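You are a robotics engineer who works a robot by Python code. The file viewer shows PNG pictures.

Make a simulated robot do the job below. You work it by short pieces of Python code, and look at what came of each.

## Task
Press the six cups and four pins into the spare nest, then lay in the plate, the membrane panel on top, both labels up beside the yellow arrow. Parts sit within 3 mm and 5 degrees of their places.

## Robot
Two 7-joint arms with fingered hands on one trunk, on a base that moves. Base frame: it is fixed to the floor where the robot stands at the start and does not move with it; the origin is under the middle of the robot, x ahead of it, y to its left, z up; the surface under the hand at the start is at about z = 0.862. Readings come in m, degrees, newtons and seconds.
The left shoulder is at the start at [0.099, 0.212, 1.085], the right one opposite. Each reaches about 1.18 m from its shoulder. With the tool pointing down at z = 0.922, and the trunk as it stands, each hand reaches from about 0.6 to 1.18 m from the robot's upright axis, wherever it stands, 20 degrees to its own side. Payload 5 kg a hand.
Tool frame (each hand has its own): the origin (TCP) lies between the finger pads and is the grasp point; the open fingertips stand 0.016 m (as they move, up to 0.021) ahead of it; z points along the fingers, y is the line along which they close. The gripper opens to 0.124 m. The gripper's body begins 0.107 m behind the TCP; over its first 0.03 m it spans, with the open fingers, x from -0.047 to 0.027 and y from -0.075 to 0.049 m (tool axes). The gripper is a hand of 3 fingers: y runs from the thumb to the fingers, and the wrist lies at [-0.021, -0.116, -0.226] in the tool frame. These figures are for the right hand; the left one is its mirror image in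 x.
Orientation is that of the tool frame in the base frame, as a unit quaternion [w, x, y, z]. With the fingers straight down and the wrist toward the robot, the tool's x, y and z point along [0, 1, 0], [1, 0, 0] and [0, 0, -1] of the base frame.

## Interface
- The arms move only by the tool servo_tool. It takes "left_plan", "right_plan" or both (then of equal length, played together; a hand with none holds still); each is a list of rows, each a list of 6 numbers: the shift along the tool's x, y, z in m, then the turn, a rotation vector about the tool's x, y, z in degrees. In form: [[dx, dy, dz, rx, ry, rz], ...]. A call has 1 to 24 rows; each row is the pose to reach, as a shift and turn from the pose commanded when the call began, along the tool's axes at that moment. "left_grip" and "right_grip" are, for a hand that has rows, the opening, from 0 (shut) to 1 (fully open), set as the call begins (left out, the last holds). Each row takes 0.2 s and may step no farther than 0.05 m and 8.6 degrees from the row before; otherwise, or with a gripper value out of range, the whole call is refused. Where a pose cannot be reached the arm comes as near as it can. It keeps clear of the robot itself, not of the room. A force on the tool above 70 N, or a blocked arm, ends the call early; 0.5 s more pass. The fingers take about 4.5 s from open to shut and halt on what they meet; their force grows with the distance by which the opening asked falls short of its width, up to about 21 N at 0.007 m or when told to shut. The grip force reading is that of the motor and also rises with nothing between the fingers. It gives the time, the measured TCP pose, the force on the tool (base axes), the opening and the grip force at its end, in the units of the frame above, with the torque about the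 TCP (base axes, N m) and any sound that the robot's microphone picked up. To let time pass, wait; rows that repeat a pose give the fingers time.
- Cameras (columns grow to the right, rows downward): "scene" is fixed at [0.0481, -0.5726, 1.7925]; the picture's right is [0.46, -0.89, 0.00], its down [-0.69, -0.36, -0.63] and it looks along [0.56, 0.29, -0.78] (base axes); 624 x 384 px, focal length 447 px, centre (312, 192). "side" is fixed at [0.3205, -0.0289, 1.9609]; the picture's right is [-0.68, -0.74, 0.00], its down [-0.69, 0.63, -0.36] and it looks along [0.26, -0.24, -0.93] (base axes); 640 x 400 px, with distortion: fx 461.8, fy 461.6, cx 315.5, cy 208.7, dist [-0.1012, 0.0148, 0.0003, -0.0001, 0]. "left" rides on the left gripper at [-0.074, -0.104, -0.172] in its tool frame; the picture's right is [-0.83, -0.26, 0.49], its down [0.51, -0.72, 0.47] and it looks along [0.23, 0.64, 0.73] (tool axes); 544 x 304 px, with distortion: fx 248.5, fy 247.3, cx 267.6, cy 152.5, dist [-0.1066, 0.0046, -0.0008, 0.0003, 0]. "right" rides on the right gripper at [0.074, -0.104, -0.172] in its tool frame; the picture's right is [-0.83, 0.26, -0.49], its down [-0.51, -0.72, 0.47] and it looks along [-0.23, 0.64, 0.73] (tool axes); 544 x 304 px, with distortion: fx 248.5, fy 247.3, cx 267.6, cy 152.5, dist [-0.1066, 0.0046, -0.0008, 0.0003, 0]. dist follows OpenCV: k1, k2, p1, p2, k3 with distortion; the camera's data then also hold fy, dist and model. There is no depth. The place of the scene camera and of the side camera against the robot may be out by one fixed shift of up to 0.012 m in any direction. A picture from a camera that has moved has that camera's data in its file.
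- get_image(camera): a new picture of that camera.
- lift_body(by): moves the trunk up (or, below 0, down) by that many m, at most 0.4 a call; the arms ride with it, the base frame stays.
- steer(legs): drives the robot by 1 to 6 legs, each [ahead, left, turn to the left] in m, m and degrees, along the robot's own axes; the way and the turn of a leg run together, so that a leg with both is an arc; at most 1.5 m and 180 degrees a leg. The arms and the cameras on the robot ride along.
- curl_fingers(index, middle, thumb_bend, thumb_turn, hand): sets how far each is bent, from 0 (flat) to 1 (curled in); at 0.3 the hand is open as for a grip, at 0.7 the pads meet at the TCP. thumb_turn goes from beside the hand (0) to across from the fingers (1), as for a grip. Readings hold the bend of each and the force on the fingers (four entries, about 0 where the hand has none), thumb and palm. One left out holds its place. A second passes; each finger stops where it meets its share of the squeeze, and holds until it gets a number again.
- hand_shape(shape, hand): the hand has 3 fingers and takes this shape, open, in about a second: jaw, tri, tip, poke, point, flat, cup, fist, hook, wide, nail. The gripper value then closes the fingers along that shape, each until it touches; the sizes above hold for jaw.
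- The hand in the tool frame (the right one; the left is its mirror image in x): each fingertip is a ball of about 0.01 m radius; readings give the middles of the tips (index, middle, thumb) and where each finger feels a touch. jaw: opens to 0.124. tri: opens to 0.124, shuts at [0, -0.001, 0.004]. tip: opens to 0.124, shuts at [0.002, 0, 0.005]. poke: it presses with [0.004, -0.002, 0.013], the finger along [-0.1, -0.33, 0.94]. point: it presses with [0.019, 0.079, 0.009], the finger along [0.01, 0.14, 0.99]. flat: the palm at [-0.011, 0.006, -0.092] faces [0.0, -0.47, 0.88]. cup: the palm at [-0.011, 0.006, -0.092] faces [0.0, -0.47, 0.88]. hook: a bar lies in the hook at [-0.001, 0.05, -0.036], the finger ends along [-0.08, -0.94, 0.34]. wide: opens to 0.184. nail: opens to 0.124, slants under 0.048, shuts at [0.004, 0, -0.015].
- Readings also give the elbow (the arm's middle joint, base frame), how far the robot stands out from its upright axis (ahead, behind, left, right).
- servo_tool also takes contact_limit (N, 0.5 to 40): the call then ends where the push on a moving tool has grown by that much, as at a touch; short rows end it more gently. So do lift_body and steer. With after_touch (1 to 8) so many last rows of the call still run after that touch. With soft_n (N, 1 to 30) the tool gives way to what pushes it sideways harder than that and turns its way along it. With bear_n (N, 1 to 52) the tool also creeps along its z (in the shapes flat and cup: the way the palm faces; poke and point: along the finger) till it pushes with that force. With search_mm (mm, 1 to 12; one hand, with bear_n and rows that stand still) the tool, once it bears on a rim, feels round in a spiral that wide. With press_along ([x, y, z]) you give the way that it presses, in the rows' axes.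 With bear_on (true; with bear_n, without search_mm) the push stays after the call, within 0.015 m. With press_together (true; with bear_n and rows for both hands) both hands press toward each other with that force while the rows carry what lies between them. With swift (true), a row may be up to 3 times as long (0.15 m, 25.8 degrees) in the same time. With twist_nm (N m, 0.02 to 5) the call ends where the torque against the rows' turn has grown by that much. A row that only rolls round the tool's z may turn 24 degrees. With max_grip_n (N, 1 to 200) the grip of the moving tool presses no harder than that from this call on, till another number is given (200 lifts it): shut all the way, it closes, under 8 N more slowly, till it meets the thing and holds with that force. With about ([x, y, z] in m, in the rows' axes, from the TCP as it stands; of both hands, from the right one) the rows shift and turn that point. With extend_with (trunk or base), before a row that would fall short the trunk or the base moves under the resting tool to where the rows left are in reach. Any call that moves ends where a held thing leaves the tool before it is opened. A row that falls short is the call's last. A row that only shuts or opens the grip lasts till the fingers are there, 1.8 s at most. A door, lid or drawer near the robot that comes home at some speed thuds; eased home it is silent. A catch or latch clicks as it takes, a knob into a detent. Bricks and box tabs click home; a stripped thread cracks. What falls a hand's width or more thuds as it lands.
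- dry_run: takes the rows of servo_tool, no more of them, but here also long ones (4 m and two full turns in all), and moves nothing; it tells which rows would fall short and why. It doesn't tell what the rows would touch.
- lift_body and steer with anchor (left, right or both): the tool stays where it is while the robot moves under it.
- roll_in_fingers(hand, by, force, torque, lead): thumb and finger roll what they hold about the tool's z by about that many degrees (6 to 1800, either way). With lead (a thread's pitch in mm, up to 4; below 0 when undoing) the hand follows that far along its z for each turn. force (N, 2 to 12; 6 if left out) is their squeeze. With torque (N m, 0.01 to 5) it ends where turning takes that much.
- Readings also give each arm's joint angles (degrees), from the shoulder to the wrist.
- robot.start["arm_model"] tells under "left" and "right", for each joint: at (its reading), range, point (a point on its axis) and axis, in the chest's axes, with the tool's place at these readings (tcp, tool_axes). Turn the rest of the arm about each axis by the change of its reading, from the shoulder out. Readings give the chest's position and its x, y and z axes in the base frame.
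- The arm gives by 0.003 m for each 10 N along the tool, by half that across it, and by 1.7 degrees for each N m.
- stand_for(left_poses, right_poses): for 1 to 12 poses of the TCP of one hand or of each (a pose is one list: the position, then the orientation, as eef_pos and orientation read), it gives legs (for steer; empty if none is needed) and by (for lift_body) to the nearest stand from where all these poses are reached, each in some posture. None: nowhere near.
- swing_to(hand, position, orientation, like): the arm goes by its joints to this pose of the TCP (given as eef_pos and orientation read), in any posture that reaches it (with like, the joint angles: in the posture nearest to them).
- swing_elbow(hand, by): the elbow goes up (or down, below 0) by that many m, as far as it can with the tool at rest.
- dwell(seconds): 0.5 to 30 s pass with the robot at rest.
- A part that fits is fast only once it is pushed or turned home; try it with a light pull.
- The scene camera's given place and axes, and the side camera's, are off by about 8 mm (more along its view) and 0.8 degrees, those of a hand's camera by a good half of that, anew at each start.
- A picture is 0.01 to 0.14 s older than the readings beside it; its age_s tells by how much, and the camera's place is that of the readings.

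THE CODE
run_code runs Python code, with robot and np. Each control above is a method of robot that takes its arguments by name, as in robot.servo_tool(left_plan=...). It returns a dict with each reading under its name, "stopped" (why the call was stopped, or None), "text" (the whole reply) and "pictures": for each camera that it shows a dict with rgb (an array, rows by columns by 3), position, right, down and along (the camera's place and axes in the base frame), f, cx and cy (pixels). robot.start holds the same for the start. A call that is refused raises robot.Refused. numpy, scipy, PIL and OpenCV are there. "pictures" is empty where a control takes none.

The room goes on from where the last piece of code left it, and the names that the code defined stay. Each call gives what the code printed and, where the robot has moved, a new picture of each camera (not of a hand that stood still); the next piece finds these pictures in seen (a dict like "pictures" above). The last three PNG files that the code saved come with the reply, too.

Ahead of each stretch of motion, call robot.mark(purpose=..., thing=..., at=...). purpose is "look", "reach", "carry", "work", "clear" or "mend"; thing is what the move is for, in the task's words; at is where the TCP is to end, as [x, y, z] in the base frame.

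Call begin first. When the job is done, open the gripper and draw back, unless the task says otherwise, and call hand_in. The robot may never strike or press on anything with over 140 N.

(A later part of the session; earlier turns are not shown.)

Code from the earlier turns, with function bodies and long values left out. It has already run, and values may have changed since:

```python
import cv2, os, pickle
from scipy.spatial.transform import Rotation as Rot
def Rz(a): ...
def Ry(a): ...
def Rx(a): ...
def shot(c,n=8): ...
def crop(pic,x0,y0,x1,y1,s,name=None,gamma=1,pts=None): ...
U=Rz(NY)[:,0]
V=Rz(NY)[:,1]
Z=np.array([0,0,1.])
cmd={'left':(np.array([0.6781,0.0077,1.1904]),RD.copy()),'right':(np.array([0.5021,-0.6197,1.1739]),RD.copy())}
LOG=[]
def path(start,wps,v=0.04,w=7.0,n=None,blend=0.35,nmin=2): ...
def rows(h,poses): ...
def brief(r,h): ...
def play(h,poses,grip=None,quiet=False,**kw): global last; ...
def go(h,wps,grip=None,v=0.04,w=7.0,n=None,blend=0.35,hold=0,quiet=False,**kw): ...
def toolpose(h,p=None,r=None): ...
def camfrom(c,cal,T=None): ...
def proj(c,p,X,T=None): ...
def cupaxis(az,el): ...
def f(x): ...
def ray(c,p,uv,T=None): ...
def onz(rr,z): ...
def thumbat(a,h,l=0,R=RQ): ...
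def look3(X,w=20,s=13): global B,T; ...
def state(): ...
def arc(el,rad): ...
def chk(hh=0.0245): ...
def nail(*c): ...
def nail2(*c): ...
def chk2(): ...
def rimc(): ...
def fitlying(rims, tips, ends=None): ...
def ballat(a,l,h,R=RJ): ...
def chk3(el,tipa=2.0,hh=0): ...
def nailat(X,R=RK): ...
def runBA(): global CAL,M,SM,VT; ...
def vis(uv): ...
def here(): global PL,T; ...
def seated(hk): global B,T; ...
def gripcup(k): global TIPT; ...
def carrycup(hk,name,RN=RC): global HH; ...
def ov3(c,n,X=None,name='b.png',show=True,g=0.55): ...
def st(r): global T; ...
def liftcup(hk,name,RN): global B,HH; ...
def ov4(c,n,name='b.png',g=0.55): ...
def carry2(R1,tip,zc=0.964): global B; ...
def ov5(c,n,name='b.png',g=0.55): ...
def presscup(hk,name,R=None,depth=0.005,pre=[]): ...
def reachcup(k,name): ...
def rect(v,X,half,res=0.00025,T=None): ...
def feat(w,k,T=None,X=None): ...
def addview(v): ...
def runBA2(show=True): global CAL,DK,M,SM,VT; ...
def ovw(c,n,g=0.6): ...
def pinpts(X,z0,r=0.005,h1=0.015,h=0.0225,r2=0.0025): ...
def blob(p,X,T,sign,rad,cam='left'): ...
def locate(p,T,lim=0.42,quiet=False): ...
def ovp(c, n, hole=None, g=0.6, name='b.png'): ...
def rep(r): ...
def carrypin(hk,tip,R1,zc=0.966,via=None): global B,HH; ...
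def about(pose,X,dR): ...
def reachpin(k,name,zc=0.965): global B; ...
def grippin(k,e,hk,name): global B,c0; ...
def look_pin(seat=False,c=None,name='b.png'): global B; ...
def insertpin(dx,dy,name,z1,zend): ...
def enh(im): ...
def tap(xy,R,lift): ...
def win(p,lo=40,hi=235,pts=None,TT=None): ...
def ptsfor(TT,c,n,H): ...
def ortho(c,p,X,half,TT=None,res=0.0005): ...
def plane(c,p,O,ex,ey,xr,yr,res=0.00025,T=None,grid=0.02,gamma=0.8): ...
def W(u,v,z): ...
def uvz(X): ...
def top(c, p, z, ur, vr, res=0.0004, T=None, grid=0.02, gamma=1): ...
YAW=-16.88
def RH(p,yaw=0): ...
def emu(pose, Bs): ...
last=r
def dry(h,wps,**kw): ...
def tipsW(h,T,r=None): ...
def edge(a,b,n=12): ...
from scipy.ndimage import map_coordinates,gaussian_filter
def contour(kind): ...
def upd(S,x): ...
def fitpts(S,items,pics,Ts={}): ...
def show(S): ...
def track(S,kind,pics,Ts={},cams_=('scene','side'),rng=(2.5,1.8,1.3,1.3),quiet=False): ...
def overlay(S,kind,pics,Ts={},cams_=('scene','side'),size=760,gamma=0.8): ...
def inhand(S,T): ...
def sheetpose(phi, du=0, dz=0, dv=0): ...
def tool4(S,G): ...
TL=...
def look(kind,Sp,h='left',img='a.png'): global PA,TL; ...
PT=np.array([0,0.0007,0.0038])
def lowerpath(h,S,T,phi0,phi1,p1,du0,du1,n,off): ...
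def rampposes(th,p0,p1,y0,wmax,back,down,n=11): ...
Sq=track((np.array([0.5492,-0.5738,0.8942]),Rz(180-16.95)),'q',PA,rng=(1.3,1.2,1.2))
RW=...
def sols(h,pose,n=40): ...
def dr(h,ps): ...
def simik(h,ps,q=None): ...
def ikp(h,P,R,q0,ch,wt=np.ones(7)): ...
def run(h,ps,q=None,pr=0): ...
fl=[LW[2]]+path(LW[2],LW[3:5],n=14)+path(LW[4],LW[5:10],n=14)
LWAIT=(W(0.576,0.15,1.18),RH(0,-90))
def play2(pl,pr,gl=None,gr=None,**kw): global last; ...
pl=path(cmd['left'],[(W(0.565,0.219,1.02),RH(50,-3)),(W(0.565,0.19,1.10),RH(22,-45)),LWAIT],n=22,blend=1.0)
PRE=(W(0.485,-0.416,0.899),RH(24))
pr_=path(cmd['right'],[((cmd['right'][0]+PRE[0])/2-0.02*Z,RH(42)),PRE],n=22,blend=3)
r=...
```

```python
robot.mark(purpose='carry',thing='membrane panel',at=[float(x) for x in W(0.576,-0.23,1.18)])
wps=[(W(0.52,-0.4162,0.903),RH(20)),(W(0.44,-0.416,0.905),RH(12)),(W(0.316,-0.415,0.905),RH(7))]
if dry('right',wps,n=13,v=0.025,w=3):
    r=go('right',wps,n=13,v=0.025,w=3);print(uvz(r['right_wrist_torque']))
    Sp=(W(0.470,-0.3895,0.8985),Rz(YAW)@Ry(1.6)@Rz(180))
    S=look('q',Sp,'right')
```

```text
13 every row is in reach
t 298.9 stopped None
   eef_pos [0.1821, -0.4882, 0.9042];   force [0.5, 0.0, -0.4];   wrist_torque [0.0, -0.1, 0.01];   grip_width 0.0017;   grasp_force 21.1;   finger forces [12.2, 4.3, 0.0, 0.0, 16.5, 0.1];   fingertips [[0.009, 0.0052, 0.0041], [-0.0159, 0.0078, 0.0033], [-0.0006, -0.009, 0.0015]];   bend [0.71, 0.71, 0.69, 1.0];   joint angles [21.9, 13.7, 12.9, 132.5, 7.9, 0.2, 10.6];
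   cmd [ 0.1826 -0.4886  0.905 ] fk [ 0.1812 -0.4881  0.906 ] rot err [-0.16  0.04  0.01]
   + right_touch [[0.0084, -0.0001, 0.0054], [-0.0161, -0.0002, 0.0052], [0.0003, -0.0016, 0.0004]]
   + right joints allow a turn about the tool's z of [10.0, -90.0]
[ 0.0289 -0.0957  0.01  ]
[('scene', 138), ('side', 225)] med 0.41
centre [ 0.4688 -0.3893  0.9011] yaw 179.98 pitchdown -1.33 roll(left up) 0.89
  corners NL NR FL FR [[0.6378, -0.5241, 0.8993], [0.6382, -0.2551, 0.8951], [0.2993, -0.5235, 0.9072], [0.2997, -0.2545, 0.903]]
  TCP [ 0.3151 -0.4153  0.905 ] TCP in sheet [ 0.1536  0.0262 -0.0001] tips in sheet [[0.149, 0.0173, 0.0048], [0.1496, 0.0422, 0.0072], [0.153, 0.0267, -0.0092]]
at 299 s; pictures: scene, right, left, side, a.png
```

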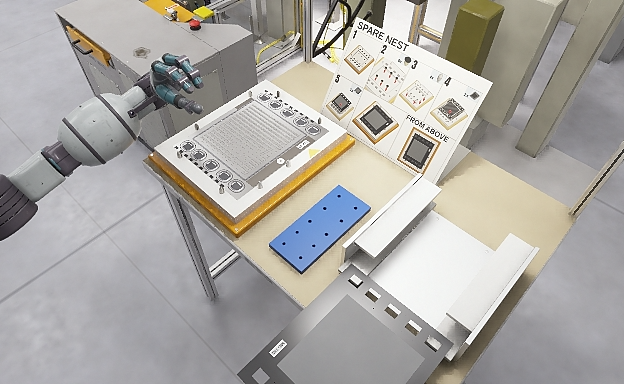

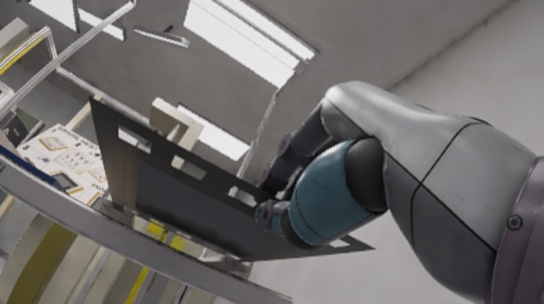

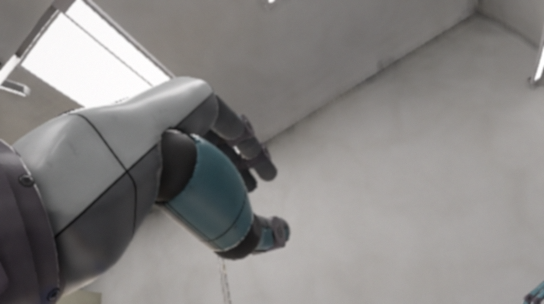

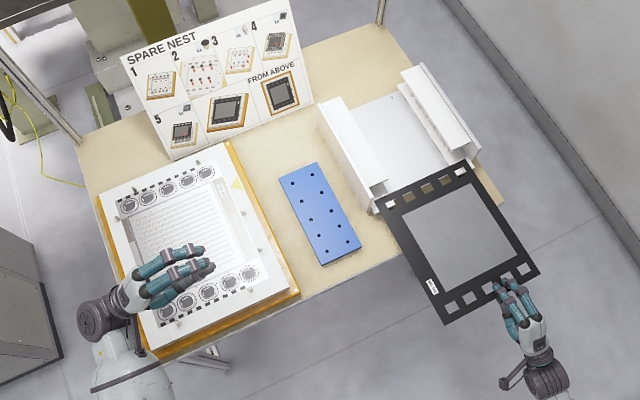

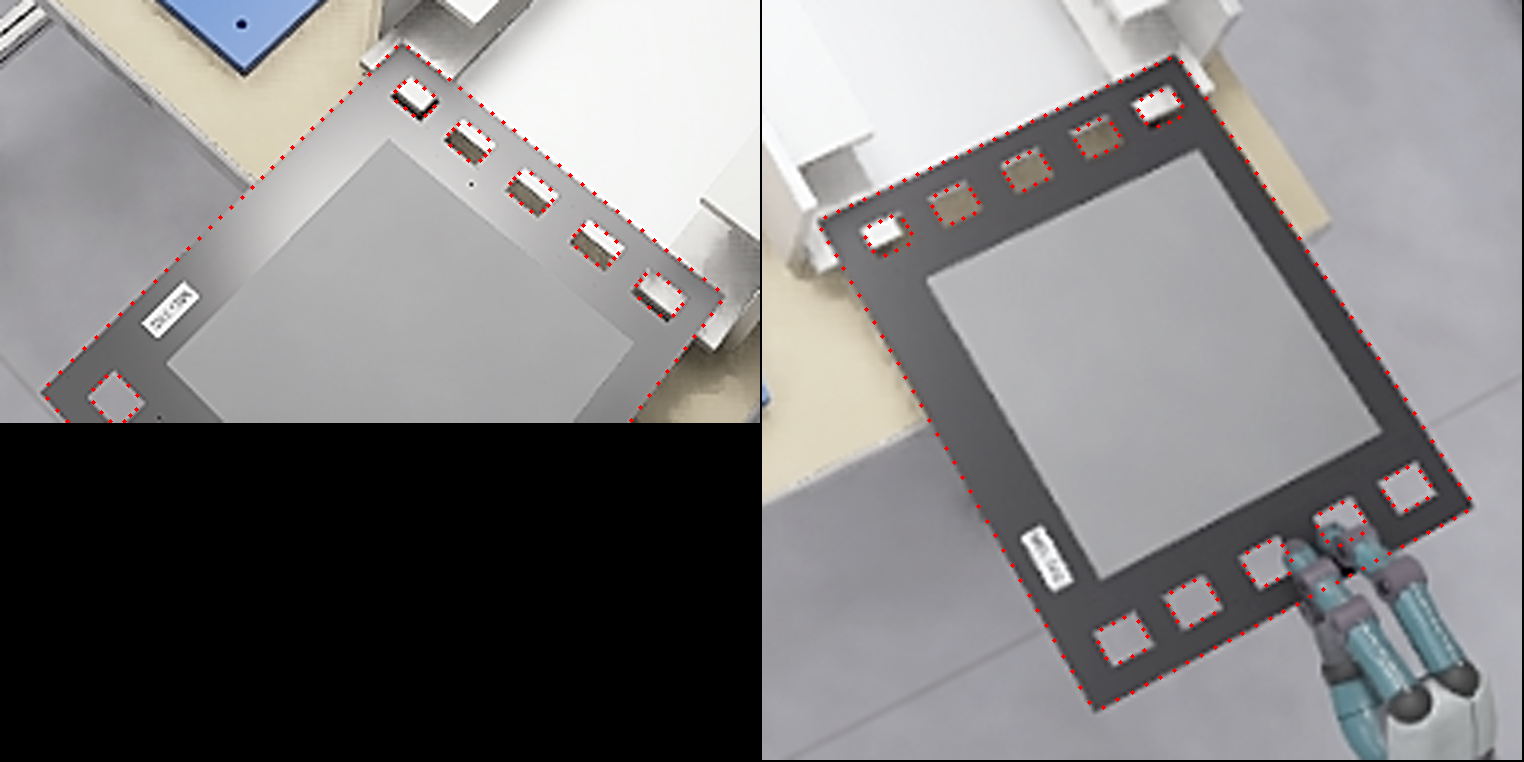

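```python
wps=[(W(0.305,-0.415,0.985),RH(-10))]
dr('right',path(cmd['right'],wps,n=6)+path(wps[0],RW[6:9],n=18))
if dry('right',wps,n=7):
    G=inhand(S,TL)
    r=go('right',wps,n=7);print(uvz(r['right_wrist_torque']))
    PA={c:shot(c,8) for c in ['scene','side','right']};TL=toolpose('right',PA['right'])
    def search(kind,G,T,h,pr=range(-6,34,2),rr=range(-8,9,2)):
        P,N=contour(kind);best=[]
        E={c:cv2.GaussianBlur(np.hypot(cv2.Sobel(PA[c]['f32'].mean(2),-1,1,0),cv2.Sobel(PA[c]['f32'].mean(2),-1,0,1)).clip(0,150),(0,0),0.8) for c in('scene','side')}
        for a in pr:
            for b in rr:
              for c_ in(-2,-1,0,1,2):
                D=Rx(a)@Rz(b)@Ry(c_);Sx=(T[0]+T[1]@(PT+D@(G[0]-PT)),T[1]@D@G[1]);X=Sx[0]+P@Sx[1].T
                sc=sum(map_coordinates(E[c],proj(c,PA[c],X)[:,::-1].T,order=1).sum() for c in E);best.append((sc,a,b,c_,Sx))
        best.sort(key=lambda x:-x[0]);print([x[:4] for x in best[:3]]);return best[0][-1]
    S=look('q',search('q',G,TL,'right'),'right')
```

```text
right 24 every row is in reach
7 every row is in reach
t 300.5 stopped None
   eef_pos [0.1717, -0.4855, 0.9854];   force [0.7, -1.0, 0.6];   wrist_torque [0.05, 0.02, 0.01];   grip_width 0.0019;   grasp_force 21.4;   finger forces [12.1, 5.7, 0.0, 0.0, 18.1, 0.0];   fingertips [[0.0073, 0.0061, 0.005], [-0.0159, 0.0078, 0.0033], [-0.0014, -0.0079, 0.0019]];   bend [0.71, 0.7, 0.69, 1.0];   joint angles [27.0, 11.4, 13.4, 130.9, 7.5, 13.8, 9.9];
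   cmd [ 0.172  -0.4854  0.985 ] fk [ 0.1723 -0.4851  0.9868] rot err [-0.18  0.11 -0.05]
   + right_touch [[0.0054, 0.0002, 0.0015], [-0.0173, 0.0006, 0.0016], [0.0001, -0.0008, 0.0045]]
   + right joints allow a turn about the tool's z of [20.0, -100.0]
[0.0421 0.0336 0.01  ]
[(np.float32(45271.758), 20, -2, -1), (np.float32(45161.176), 20, -4, -1), (np.float32(39993.64), 20, 0, -1)]
[('scene', 143), ('side', 231)] med 0.79
centre [ 0.4588 -0.3917  0.9723] yaw 179.41 pitchdown -4.80 roll(left up) 3.27
  corners NL NR FL FR [[0.6265, -0.528, 0.9657], [0.6284, -0.2594, 0.9505], [0.2891, -0.524, 0.9941], [0.291, -0.2555, 0.9788]]
  TCP [ 0.3053 -0.4147  0.9857] TCP in sheet [ 0.1538  0.0247 -0.0009] tips in sheet [[0.1506, 0.0178, 0.0067], [0.1525, 0.041, 0.0066], [0.1499, 0.0257, -0.0081]]
at 301 s; pictures: scene, right, side, a.png
```

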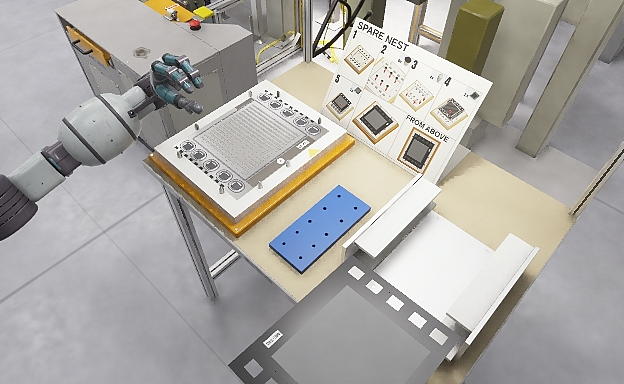

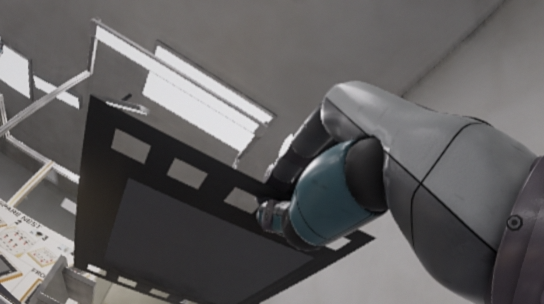

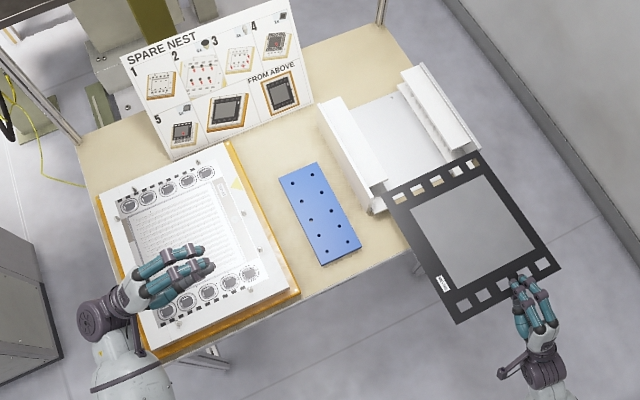

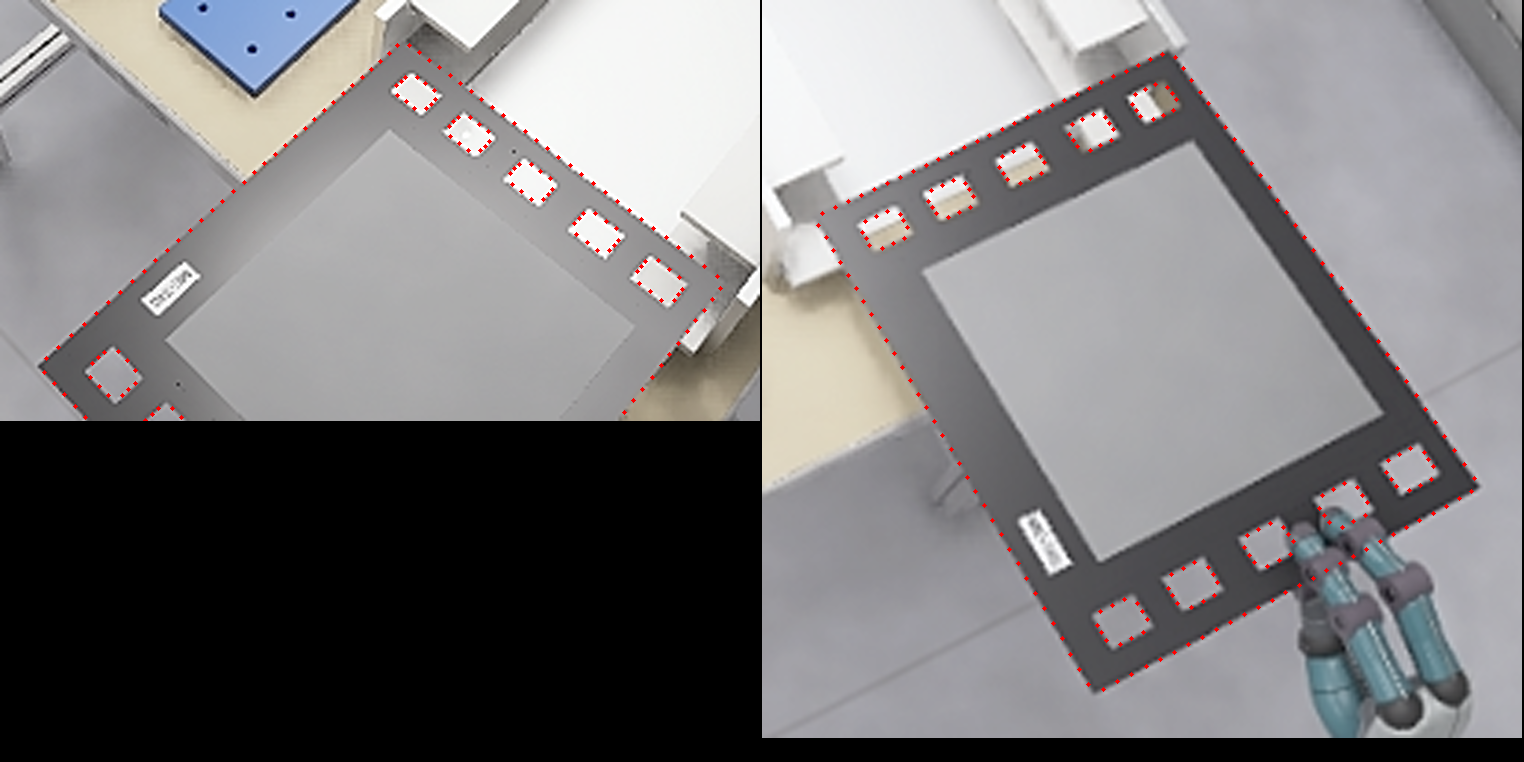

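```python
G=inhand(S,cmd['right'])
SH=(W(0.5495,-0.078,1.18),Rz(YAW-90));TH=tool4(SH,G);print(uvz(TH[0]),Rot.from_matrix(RH(0,90).T@TH[1]).as_rotvec(degrees=True))
wps=[(W(0.31,-0.41,1.05),Rz(-82)@TH[1]),(W(0.42,-0.34,1.15),Rz(-42)@TH[1]),TH]
ps=path(cmd['right'],wps,n=20,blend=1.0);P_,N_=contour('q')
tl=tipsW('left',cmd['left'])
for P,R in ps[::2]+ps[-1:]:
    X=P+(G[0]+P_@G[1].T)@R.T;print(uvz(P).round(3),'zmin %.3f vmax %.3f dist to left tips %.3f'%(X[:,2].min(),(X@V).max(),np.linalg.norm(X[:,None]-tl,axis=2).min()))
if dr('right',ps):
    r=play('right',ps);print(uvz(r['right_elbow']))
    PA={c:shot(c,4) for c in ['scene','side']}
    S=look('q',search('q',G,cmd['right'],'right',range(-8,9,1),range(-4,5,2)),'right')
```

```text
[ 0.5743 -0.2321  1.1784] [-14.8167   0.1701   3.2743]
[ 0.306 -0.414  0.997] zmin 0.969 vmax -0.250 dist to left tips 0.436
[ 0.314 -0.408  1.042] zmin 1.043 vmax -0.207 dist to left tips 0.372
[ 0.337 -0.393  1.075] zmin 1.076 vmax -0.144 dist to left tips 0.301
[ 0.365 -0.375  1.1  ] zmin 1.102 vmax -0.085 dist to left tips 0.238
[ 0.393 -0.357  1.126] zmin 1.127 vmax -0.036 dist to left tips 0.187
[ 0.423 -0.338  1.147] zmin 1.148 vmax 0.006 dist to left tips 0.151
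[ 0.459 -0.313  1.157] zmin 1.159 vmax 0.043 dist to left tips 0.131
[ 0.496 -0.287  1.164] zmin 1.166 vmax 0.070 dist to left tips 0.111
[ 0.533 -0.261  1.171] zmin 1.172 vmax 0.086 dist to left tips 0.088
[ 0.567 -0.237  1.177] zmin 1.179 vmax 0.091 dist to left tips 0.066
[ 0.574 -0.232  1.178] zmin 1.180 vmax 0.091 dist to left tips 0.061
right 20 every row is in reach
t 305.0 stopped None
   eef_pos [0.4841, -0.3872, 1.1784];   force [0.0, -0.2, -0.3];   wrist_torque [-0.04, 0.04, -0.05];   grip_width 0.0022;   grasp_force 21.2;   finger forces [11.9, 6.0, 0.0, 0.0, 18.2, 0.1];   fingertips [[0.008, 0.0072, 0.0039], [-0.0156, 0.0078, 0.0038], [0.0001, -0.0093, 0.0018]];   bend [0.71, 0.7, 0.69, 1.0];   joint angles [102.4, 28.6, -46.4, 56.7, 15.6, 68.4, 87.3];
   cmd [ 0.4827 -0.3881  1.1784] fk [ 0.4838 -0.3865  1.1801] rot err [-0.16 -0.37 -0.24]
   + right_touch [[0.0074, -0.001, 0.0018], [-0.0164, 0.0005, 0.002], [0.0006, -0.0009, 0.0051]]
   + right joints allow a turn about the tool's z of [100.0, -40.0]
[ 0.1611 -0.5093  0.9323]
[(np.float32(53190.715), 1, -2, 0), (np.float32(50250.09), 0, -2, 0), (np.float32(49182.82), 0, 0, 0)]
[('scene', 219), ('side', 215)] med 0.88
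centre [ 0.5514 -0.0785  1.1769] yaw -90.08 pitchdown -0.48 roll(left up) 1.41
  corners NL NR FL FR [[0.6863, 0.0904, 1.1788], [0.4174, 0.0911, 1.1722], [0.6854, -0.2482, 1.1817], [0.4165, -0.2475, 1.175]]
  TCP [ 0.5749 -0.2304  1.1794] TCP in sheet [0.1518 0.0239 0.0007] tips in sheet [[0.15, 0.0165, 0.0092], [0.1501, 0.0401, 0.008], [0.1476, 0.0232, -0.0078]]
at 305 s; pictures: scene, right, side, a.png
```

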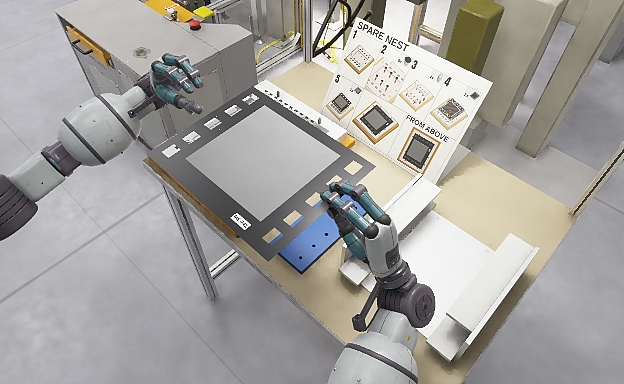

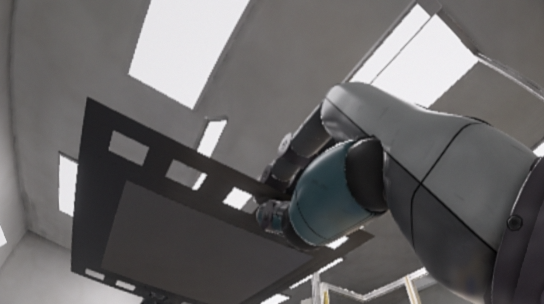

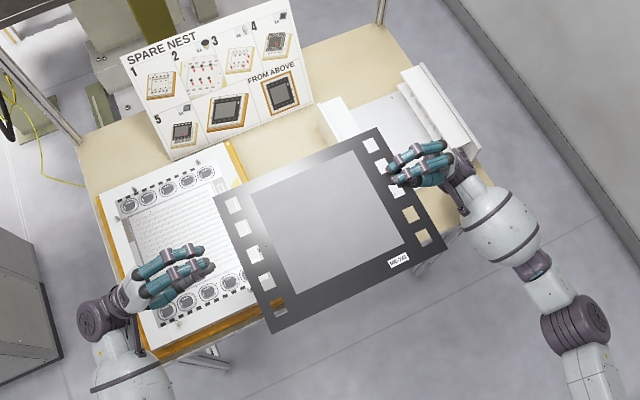

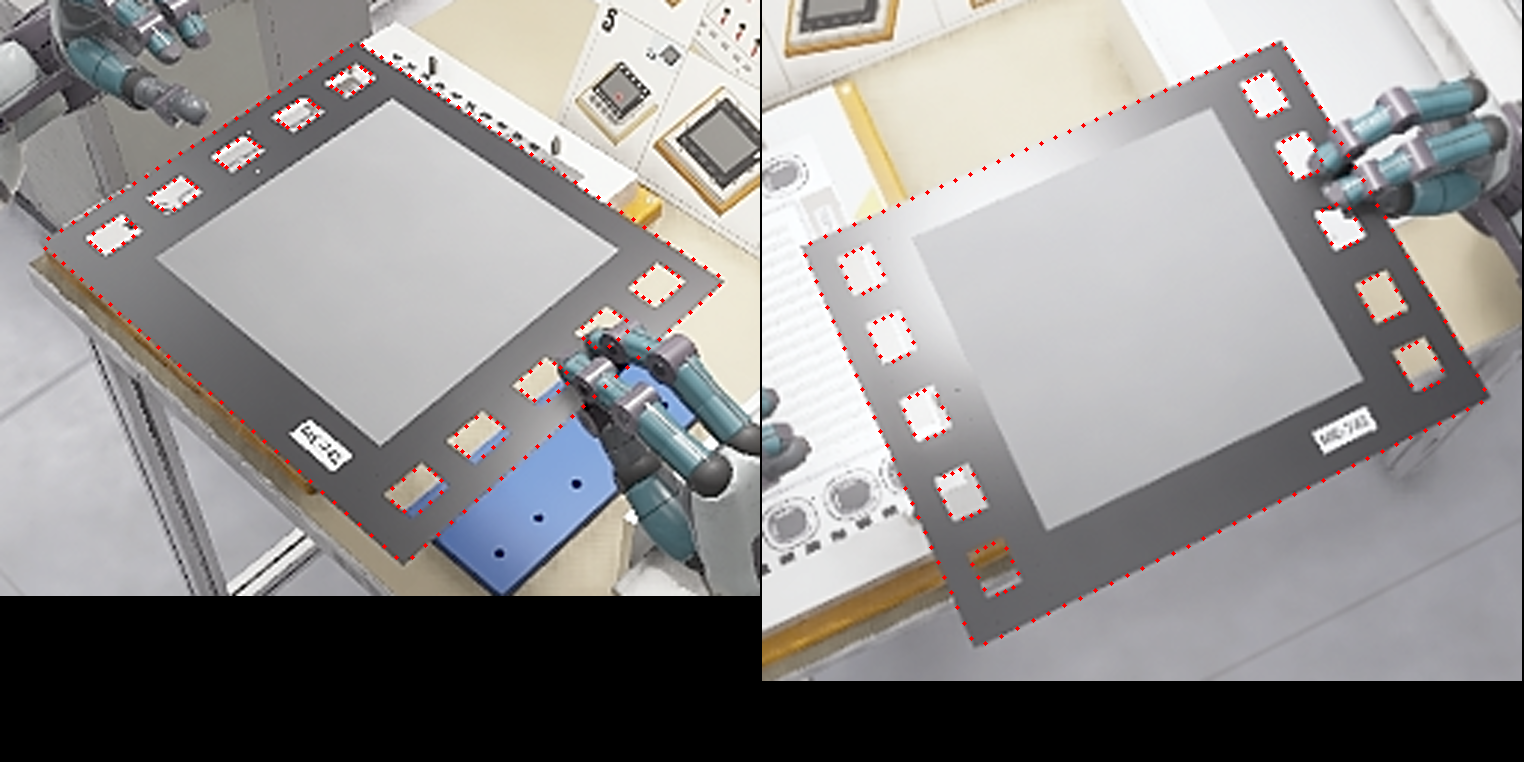

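```python
PG=(S[0]+S[1]@np.array([-0.152,0.025,0.0]),RH(-13,-90));print(uvz(PG[0]))
robot.mark(purpose='reach',thing='membrane panel',at=[float(x) for x in PG[0]])
if dry('left',[PG],n=7):
    r=go('left',[PG],n=7,grip=0.16,quiet=True);print(r['left_finger forces'],r['right_force'])
    if not r['stopped'] and max(r['left_finger forces'])<1:
        r=play('left',[cmd['left']]*2,grip=0.0,max_grip_n=200);print(r['right_force'],r['right_finger forces'])
        S=look('q',S,'left')
```

```text
[0.5768 0.0734 1.1762]
7 every row is in reach
[0.1, 0.0, 0.0, 0.0, 0.0, 0.0] [0.1, -0.1, -0.3]
t 308.3 stopped None
   eef_pos [0.5715, -0.0956, 1.1779];   force [-0.1, -0.5, 0.7];   wrist_torque [0.01, -0.02, -0.01];   grip_width 0.0;   grasp_force 20.7;   finger forces [11.1, 6.8, 0.1, 0.0, 18.1, 0.0];   fingertips [[-0.0083, 0.0076, 0.0028], [0.0165, 0.0078, 0.0042], [0.0002, -0.0073, 0.0032]];   bend [0.71, 0.7, 0.71, 1.0];   joint angles [103.2, 28.8, -44.1, 52.9, 11.3, 73.2, 89.4];
   cmd [ 0.5734 -0.0964  1.1762] fk [ 0.5719 -0.0949  1.1788] rot err [ 0.17 -0.16 -0.13]
   + left_mean force [0.0, 0.0, -0.17]
   + left_touch [[-0.0076, 0.001, 0.0019], [0.0158, 0.0011, 0.0033], [-0.0003, -0.0006, 0.0038]]
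   + right_mean force [-0.02, -0.04, -0.28]
   + right_touch [[0.0084, -0.0006, 0.0019], [-0.0149, 0.0016, 0.0021], [-0.0002, -0.0006, 0.0041]]
   + left joints allow a turn about the tool's z of [40.0, -90.0]
[-0.1, 0.8, 0.3] [12.4, 5.5, 0.0, 0.0, 18.1, 0.0]
[('scene', 212), ('side', 213)] med 1.09
centre [ 0.5503 -0.0784  1.1789] yaw -89.93 pitchdown -0.10 roll(left up) -0.05
  corners NL NR FL FR [[0.6848, 0.0909, 1.1785], [0.4158, 0.0909, 1.1787], [0.6848, -0.2477, 1.179], [0.4158, -0.2477, 1.1792]]
  TCP [0.575  0.0736 1.1784] TCP in sheet [-0.152   0.0246 -0.0002] tips in sheet [[-0.151, 0.0163, 0.0078], [-0.1496, 0.0411, 0.0084], [-0.1473, 0.0248, -0.0066]]
at 308 s; pictures: scene, left, side, a.png
```

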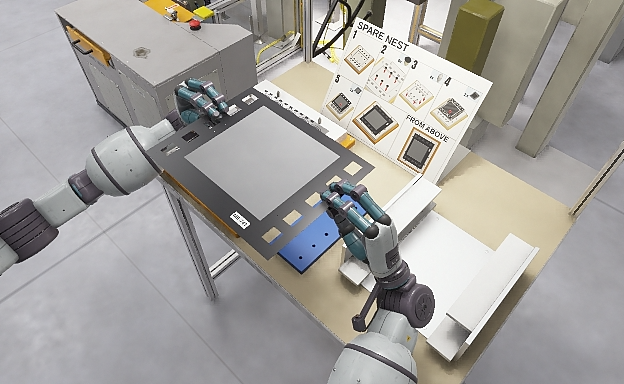

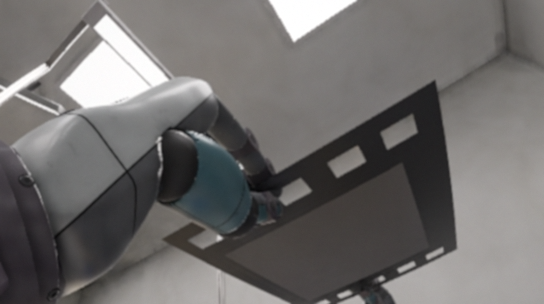

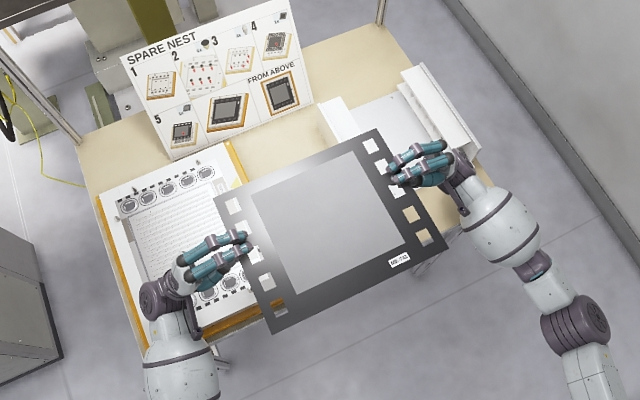

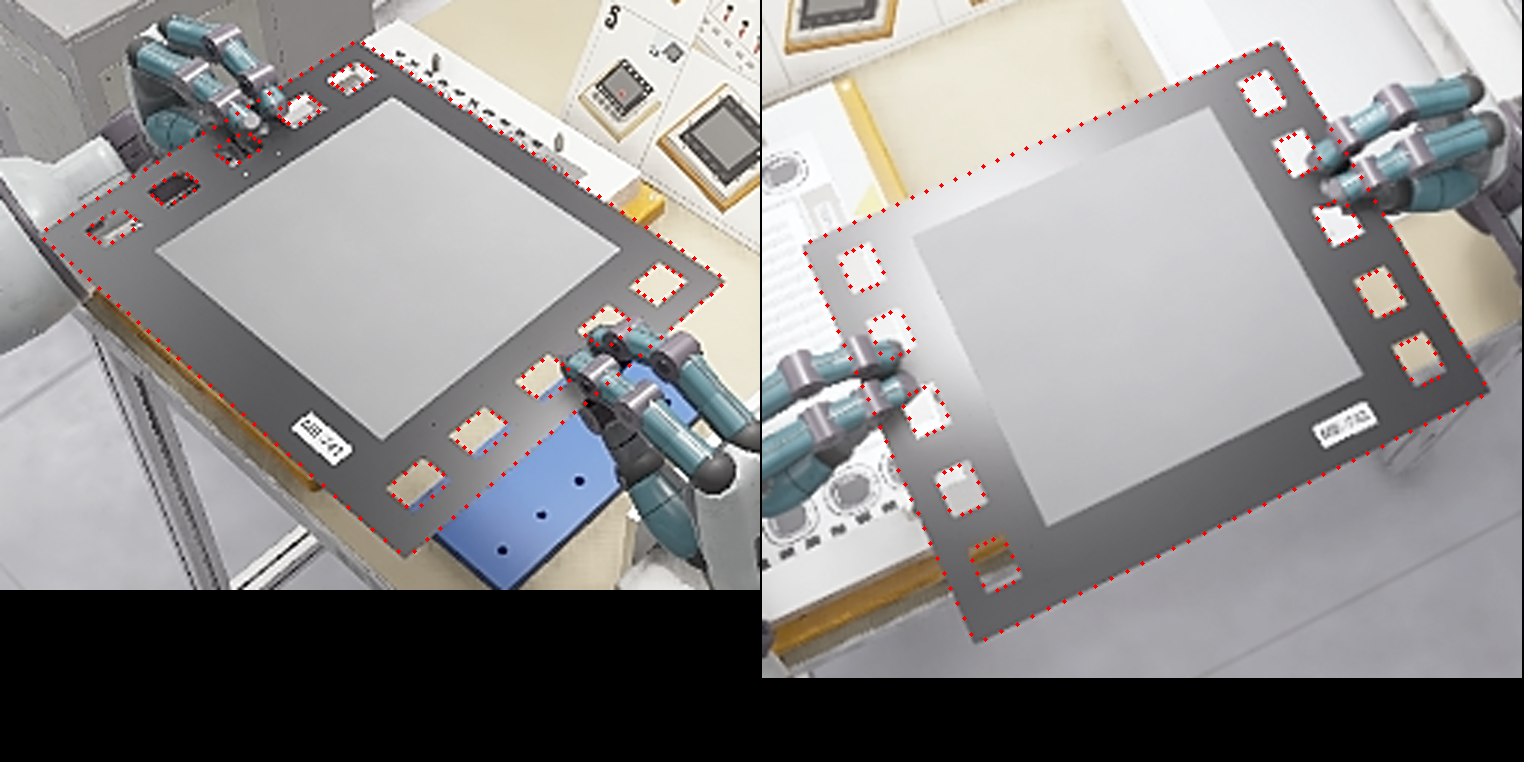

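```python
G=inhand(S,cmd['left']);NZ=0.9155
RA=(cmd['right'][0]-0.055*V-0.012*U,RH(-9,88));RB=(W(0.33,-0.44,1.12),RH(5,45))
robot.mark(purpose='clear',thing='membrane panel',at=[float(x) for x in RB[0]])
ps=[cmd['right']]*4+path(cmd['right'],[RA],n=5)
if dr('right',ps):
    r=play('right',ps,grip=1.0);print(r['left_finger forces'],r.get('left_touch'))
    PA={c:shot(c,4) for c in ['scene','side']}
    S=look('q',search('q',G,cmd['left'],'left',range(-4,16,1),range(-6,7,2)),'left',img='b.png')
    G=inhand(S,cmd['left']);T1=tool4(sheetpose(13,-0.008,0.06),G);print(uvz(T1[0]),Rot.from_matrix(RH(0).T@T1[1]).as_rotvec(degrees=True))
    if not r['stopped'] and abs(S[0][2]-1.17)<0.03 and r['left_finger forces'][4]>12:
        pl=path(cmd['left'],[(W(0.56,0.14,1.15),Rz(-45)@tool4(sheetpose(6),G)[1]),T1],n=18,blend=1.5);pr_=path(cmd['right'],[RB],n=18)
        robot.mark(purpose='carry',thing='membrane panel',at=[float(x) for x in W(0.588,0.215,0.95)])
        r=play2(pl,pr_)
        if r:
            PA={c:shot(c,4) for c in ['scene','side']}
            S=look('q',search('q',G,cmd['left'],'left',range(-6,9,1),range(-4,5,2)),'left');print('target');show(sheetpose(13,-0.008,0.06))
```

```text
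right 9 every row is in reach
t 313.0 stopped None
   eef_pos [0.4541, -0.4358, 1.1771];   force [-0.1, -0.6, 0.1];   wrist_torque [0.02, 0.0, 0.0];   grip_width 0.1178;   grasp_force 0.0;   finger forces [0.0, 0.0, 0.0, 0.0, 0.0, 0.0];   fingertips [[0.0096, 0.0709, 0.0036], [-0.0156, 0.0705, 0.0055], [0.0004, -0.0718, 0.0013]];   bend [0.31, 0.3, 0.33, 0.97];   joint angles [103.3, 34.5, -47.1, 57.6, 12.4, 70.8, 89.0];
   cmd [ 0.4554 -0.4373  1.1784] fk [ 0.4545 -0.4357  1.1787] rot err [ 0.08  0.17 -0.06]
   + left_touch [[-0.0079, 0.0015, 0.0023], [0.0161, -0.0005, 0.002], [-0.0003, 0.0003, 0.0057]]
   + right joints allow a turn about the tool's z of [90.0, -40.0]
[10.7, 7.3, 0.0, 0.0, 18.4, 0.0] [[-0.0079, 0.0015, 0.0023], [0.0161, -0.0005, 0.002], [-0.0003, 0.0003, 0.0057]]
[(np.float32(51801.336), 0, -2, 1), (np.float32(50372.5), 1, -2, 1), (np.float32(47957.508), 1, 0, 1)]
[('scene', 220), ('side', 231)] med 1.14
centre [ 0.5526 -0.0782  1.1778] yaw -89.15 pitchdown 0.61 roll(left up) -2.57
  corners NL NR FL FR [[0.6847, 0.0929, 1.1736], [0.416, 0.0892, 1.1857], [0.6892, -0.2456, 1.17], [0.4205, -0.2493, 1.182]]
  TCP [0.5752 0.0748 1.1779] TCP in sheet [-0.1527  0.0247 -0.0004] tips in sheet [[-0.1504, 0.016, 0.0072], [-0.1504, 0.0403, 0.0091], [-0.1479, 0.0251, -0.0067]]
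[0.5861 0.2168 1.0466] [-0.5955 -1.4367  2.3102]
t 320.9 stopped None
   eef_pos [0.6228, 0.0379, 1.0469];   force [-0.7, 0.0, -0.2];   wrist_torque [0.02, 0.05, 0.0];   grip_width 0.0;   grasp_force 20.9;   finger forces [11.3, 7.5, 0.0, 0.0, 19.1, 0.1];   fingertips [[-0.0083, 0.0072, 0.0042], [0.0161, 0.0081, 0.004], [0.0002, -0.0073, 0.0032]];   bend [0.71, 0.71, 0.71, 1.0];   joint angles [62.2, 16.8, 1.0, 101.7, -3.5, 0.3, 19.1];
   cmd [0.6238 0.0381 1.0466] fk [0.6236 0.0382 1.0457] rot err [-0.04 -0.1   0.01]
   + left_touch [[-0.0071, 0.0007, 0.0029], [0.0161, 0.0005, 0.002], [0.0002, -0.0004, 0.0038]]
   + left joints allow a turn about the tool's z of [120.0, -50.0]
   + right joints allow a turn about the tool's z of [170.0, -220.0]
t 320.9 stopped None
   eef_pos [0.1882, -0.5173, 1.1205];   force [-0.4, -0.5, 0.2];   wrist_torque [-0.01, 0.0, 0.0];   grip_width 0.1177;   grasp_force 0.1;   finger forces [0.0, 0.1, 0.1, 0.0, 0.0, 0.1];   fingertips [[0.0096, 0.0709, 0.0036], [-0.0156, 0.0705, 0.0055], [0.0004, -0.0718, 0.0013]];   bend [0.31, 0.3, 0.33, 0.97];   joint angles [19.8, 78.5, 16.4, 118.5, 47.5, 33.3, 39.3];
   cmd [ 0.1887 -0.5166  1.12  ] fk [ 0.1892 -0.5185  1.1193] rot err [ 0.08 -0.19  0.44]
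   + left_touch [[-0.0071, 0.0007, 0.0029], [0.0161, 0.0005, 0.002], [0.0002, -0.0004, 0.0038]]
   + left joints allow a turn about the tool's z of [120.0, -50.0]
   + right joints allow a turn about the tool's z of [170.0, -220.0]
[(np.float32(57625.688), 0, 2, 0), (np.float32(56462.758), 0, 0, 0), (np.float32(55422.4), 0, 0, 1)]
[('scene', 231), ('side', 216)] med 0.75
centre [0.7343 0.1927 1.0129] yaw 0.26 pitchdown 12.61 roll(left up) 0.57
  corners NL NR FL FR [[0.569, 0.3267, 1.0511], [0.5692, 0.0577, 1.0485], [0.8994, 0.3277, 0.9772], [0.8996, 0.0587, 0.9746]]
  TCP [0.5861 0.217  1.0464] TCP in sheet [-0.1519  0.0247  0.0001] tips in sheet [[-0.1496, 0.0161, 0.0078], [-0.1495, 0.0405, 0.0095], [-0.1471, 0.0251, -0.0062]]
target
centre [0.7339 0.1902 1.0146] yaw -0.02 pitchdown 13.00 roll(left up) -0.00
  corners NL NR FL FR [[0.5692, 0.325, 1.0527], [0.5687, 0.056, 1.0527], [0.8991, 0.3244, 0.9765], [0.8986, 0.0554, 0.9765]]
at 324 s; pictures: scene, right, left, side, b.png, a.png
```

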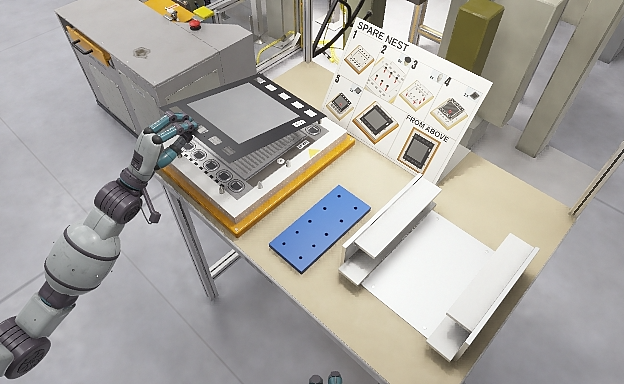

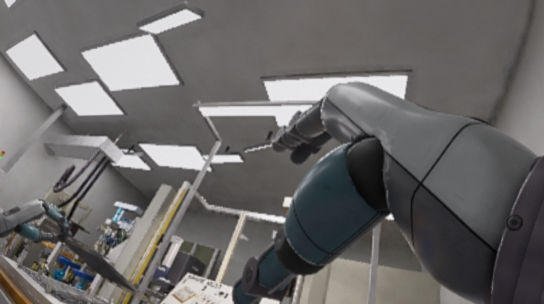

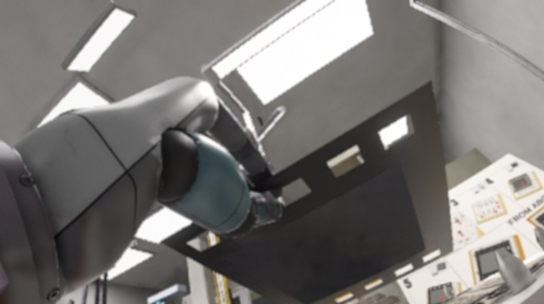

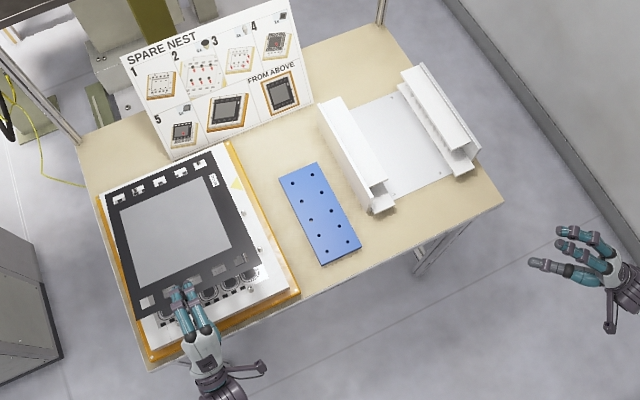

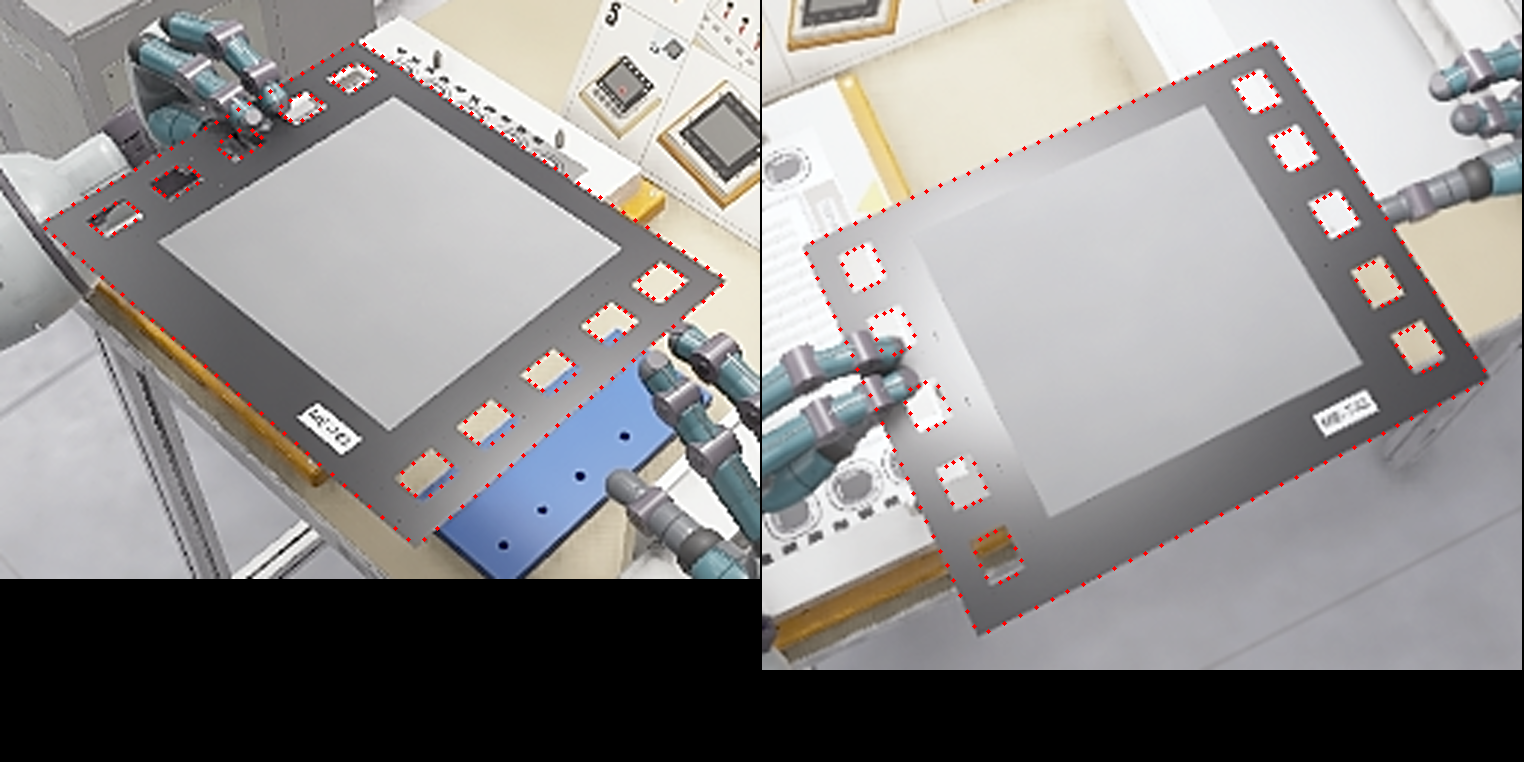

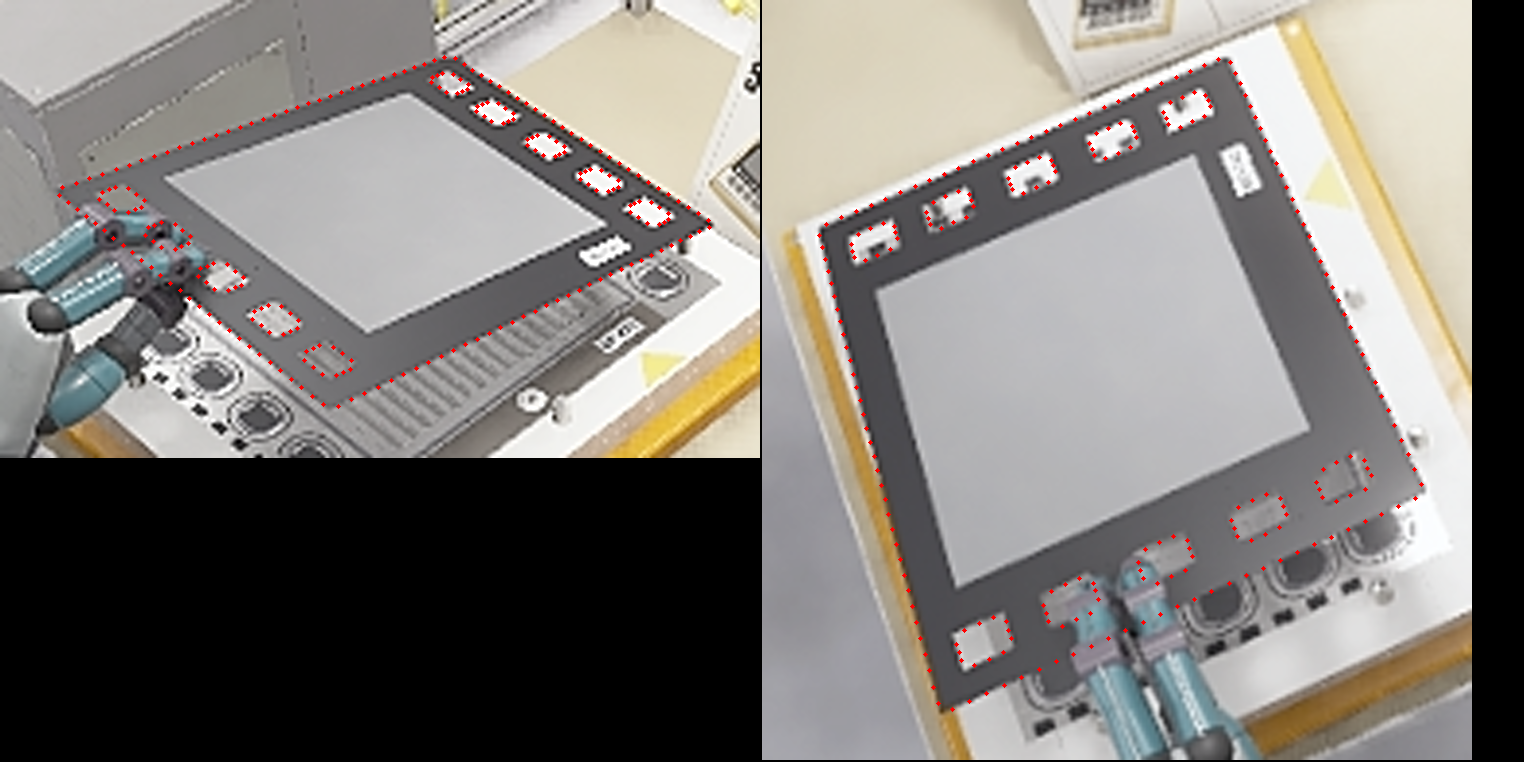

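```python
S=look('q',S,'left')
G=inhand(S,cmd['left'])
T1=tool4(sheetpose(13.2,-0.004,0.028),G);T2=tool4(sheetpose(13.5,-0.003,0.001),G)
print(uvz(T2[0]),Rot.from_matrix(RH(0).T@T2[1]).as_rotvec(degrees=True))
if dry('left',[T1,T2],n=8):
    r=go('left',[T1,T2],n=8)
    S=look('q',sheetpose(13.5,-0.003,0.001));print('target');show(sheetpose(13.5,-0.003,0.001))
```

```text
[('scene', 234), ('side', 215)] med 0.46
centre [0.7341 0.1927 1.0132] yaw 0.33 pitchdown 12.67 roll(left up) 0.71
  corners NL NR FL FR [[0.5687, 0.3265, 1.052], [0.5692, 0.0575, 1.0487], [0.8991, 0.3279, 0.9777], [0.8995, 0.0589, 0.9745]]
  TCP [0.5861 0.217  1.0464] TCP in sheet [-0.1516  0.0249 -0.0004] tips in sheet [[-0.1494, 0.0163, 0.0073], [-0.1493, 0.0407, 0.0089], [-0.1468, 0.0253, -0.0067]]
[0.5918 0.2152 0.9923] [ 0.2207 -1.638   1.6034]
8 every row is in reach
t 331.4 stopped None
   eef_pos [0.6286, 0.0352, 0.9925];   force [-0.6, -0.2, -0.5];   wrist_torque [0.02, 0.04, -0.03];   grip_width 0.0;   grasp_force 21.1;   finger forces [11.0, 7.4, 0.0, 0.0, 18.6, 0.0];   fingertips [[-0.0083, 0.0072, 0.0042], [0.0161, 0.0081, 0.004], [0.0006, -0.008, 0.0032]];   bend [0.71, 0.71, 0.7, 1.0];   joint angles [59.5, 14.6, 1.8, 98.6, -3.9, 5.1, 18.1];
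   cmd [0.6287 0.035  0.9923] fk [0.6291 0.0351 0.9911] rot err [-0.08 -0.03  0.17]
   + left_touch [[-0.0082, 0.0009, 0.0036], [0.0147, 0.0003, 0.0025], [0.0006, -0.0003, 0.0057]]
   + left joints allow a turn about the tool's z of [120.0, -50.0]
[('scene', 222), ('side', 217)] med 0.76
centre [0.7394 0.1903 0.957 ] yaw 0.09 pitchdown 13.46 roll(left up) 0.16
  corners NL NR FL FR [[0.5748, 0.3248, 0.9967], [0.5747, 0.0558, 0.996], [0.9041, 0.3248, 0.9179], [0.904, 0.0558, 0.9172]]
  TCP [0.5923 0.2156 0.9916] TCP in sheet [-0.1512  0.0253 -0.0006] tips in sheet [[-0.1489, 0.0168, 0.0071], [-0.1488, 0.0411, 0.0087], [-0.1462, 0.026, -0.0076]]
target
centre [0.7392 0.1902 0.957 ] yaw -0.02 pitchdown 13.50 roll(left up) 0.00
  corners NL NR FL FR [[0.5748, 0.325, 0.9965], [0.5744, 0.056, 0.9965], [0.9041, 0.3244, 0.9175], [0.9036, 0.0554, 0.9175]]
at 334 s; pictures: scene, left, side, a.png
```

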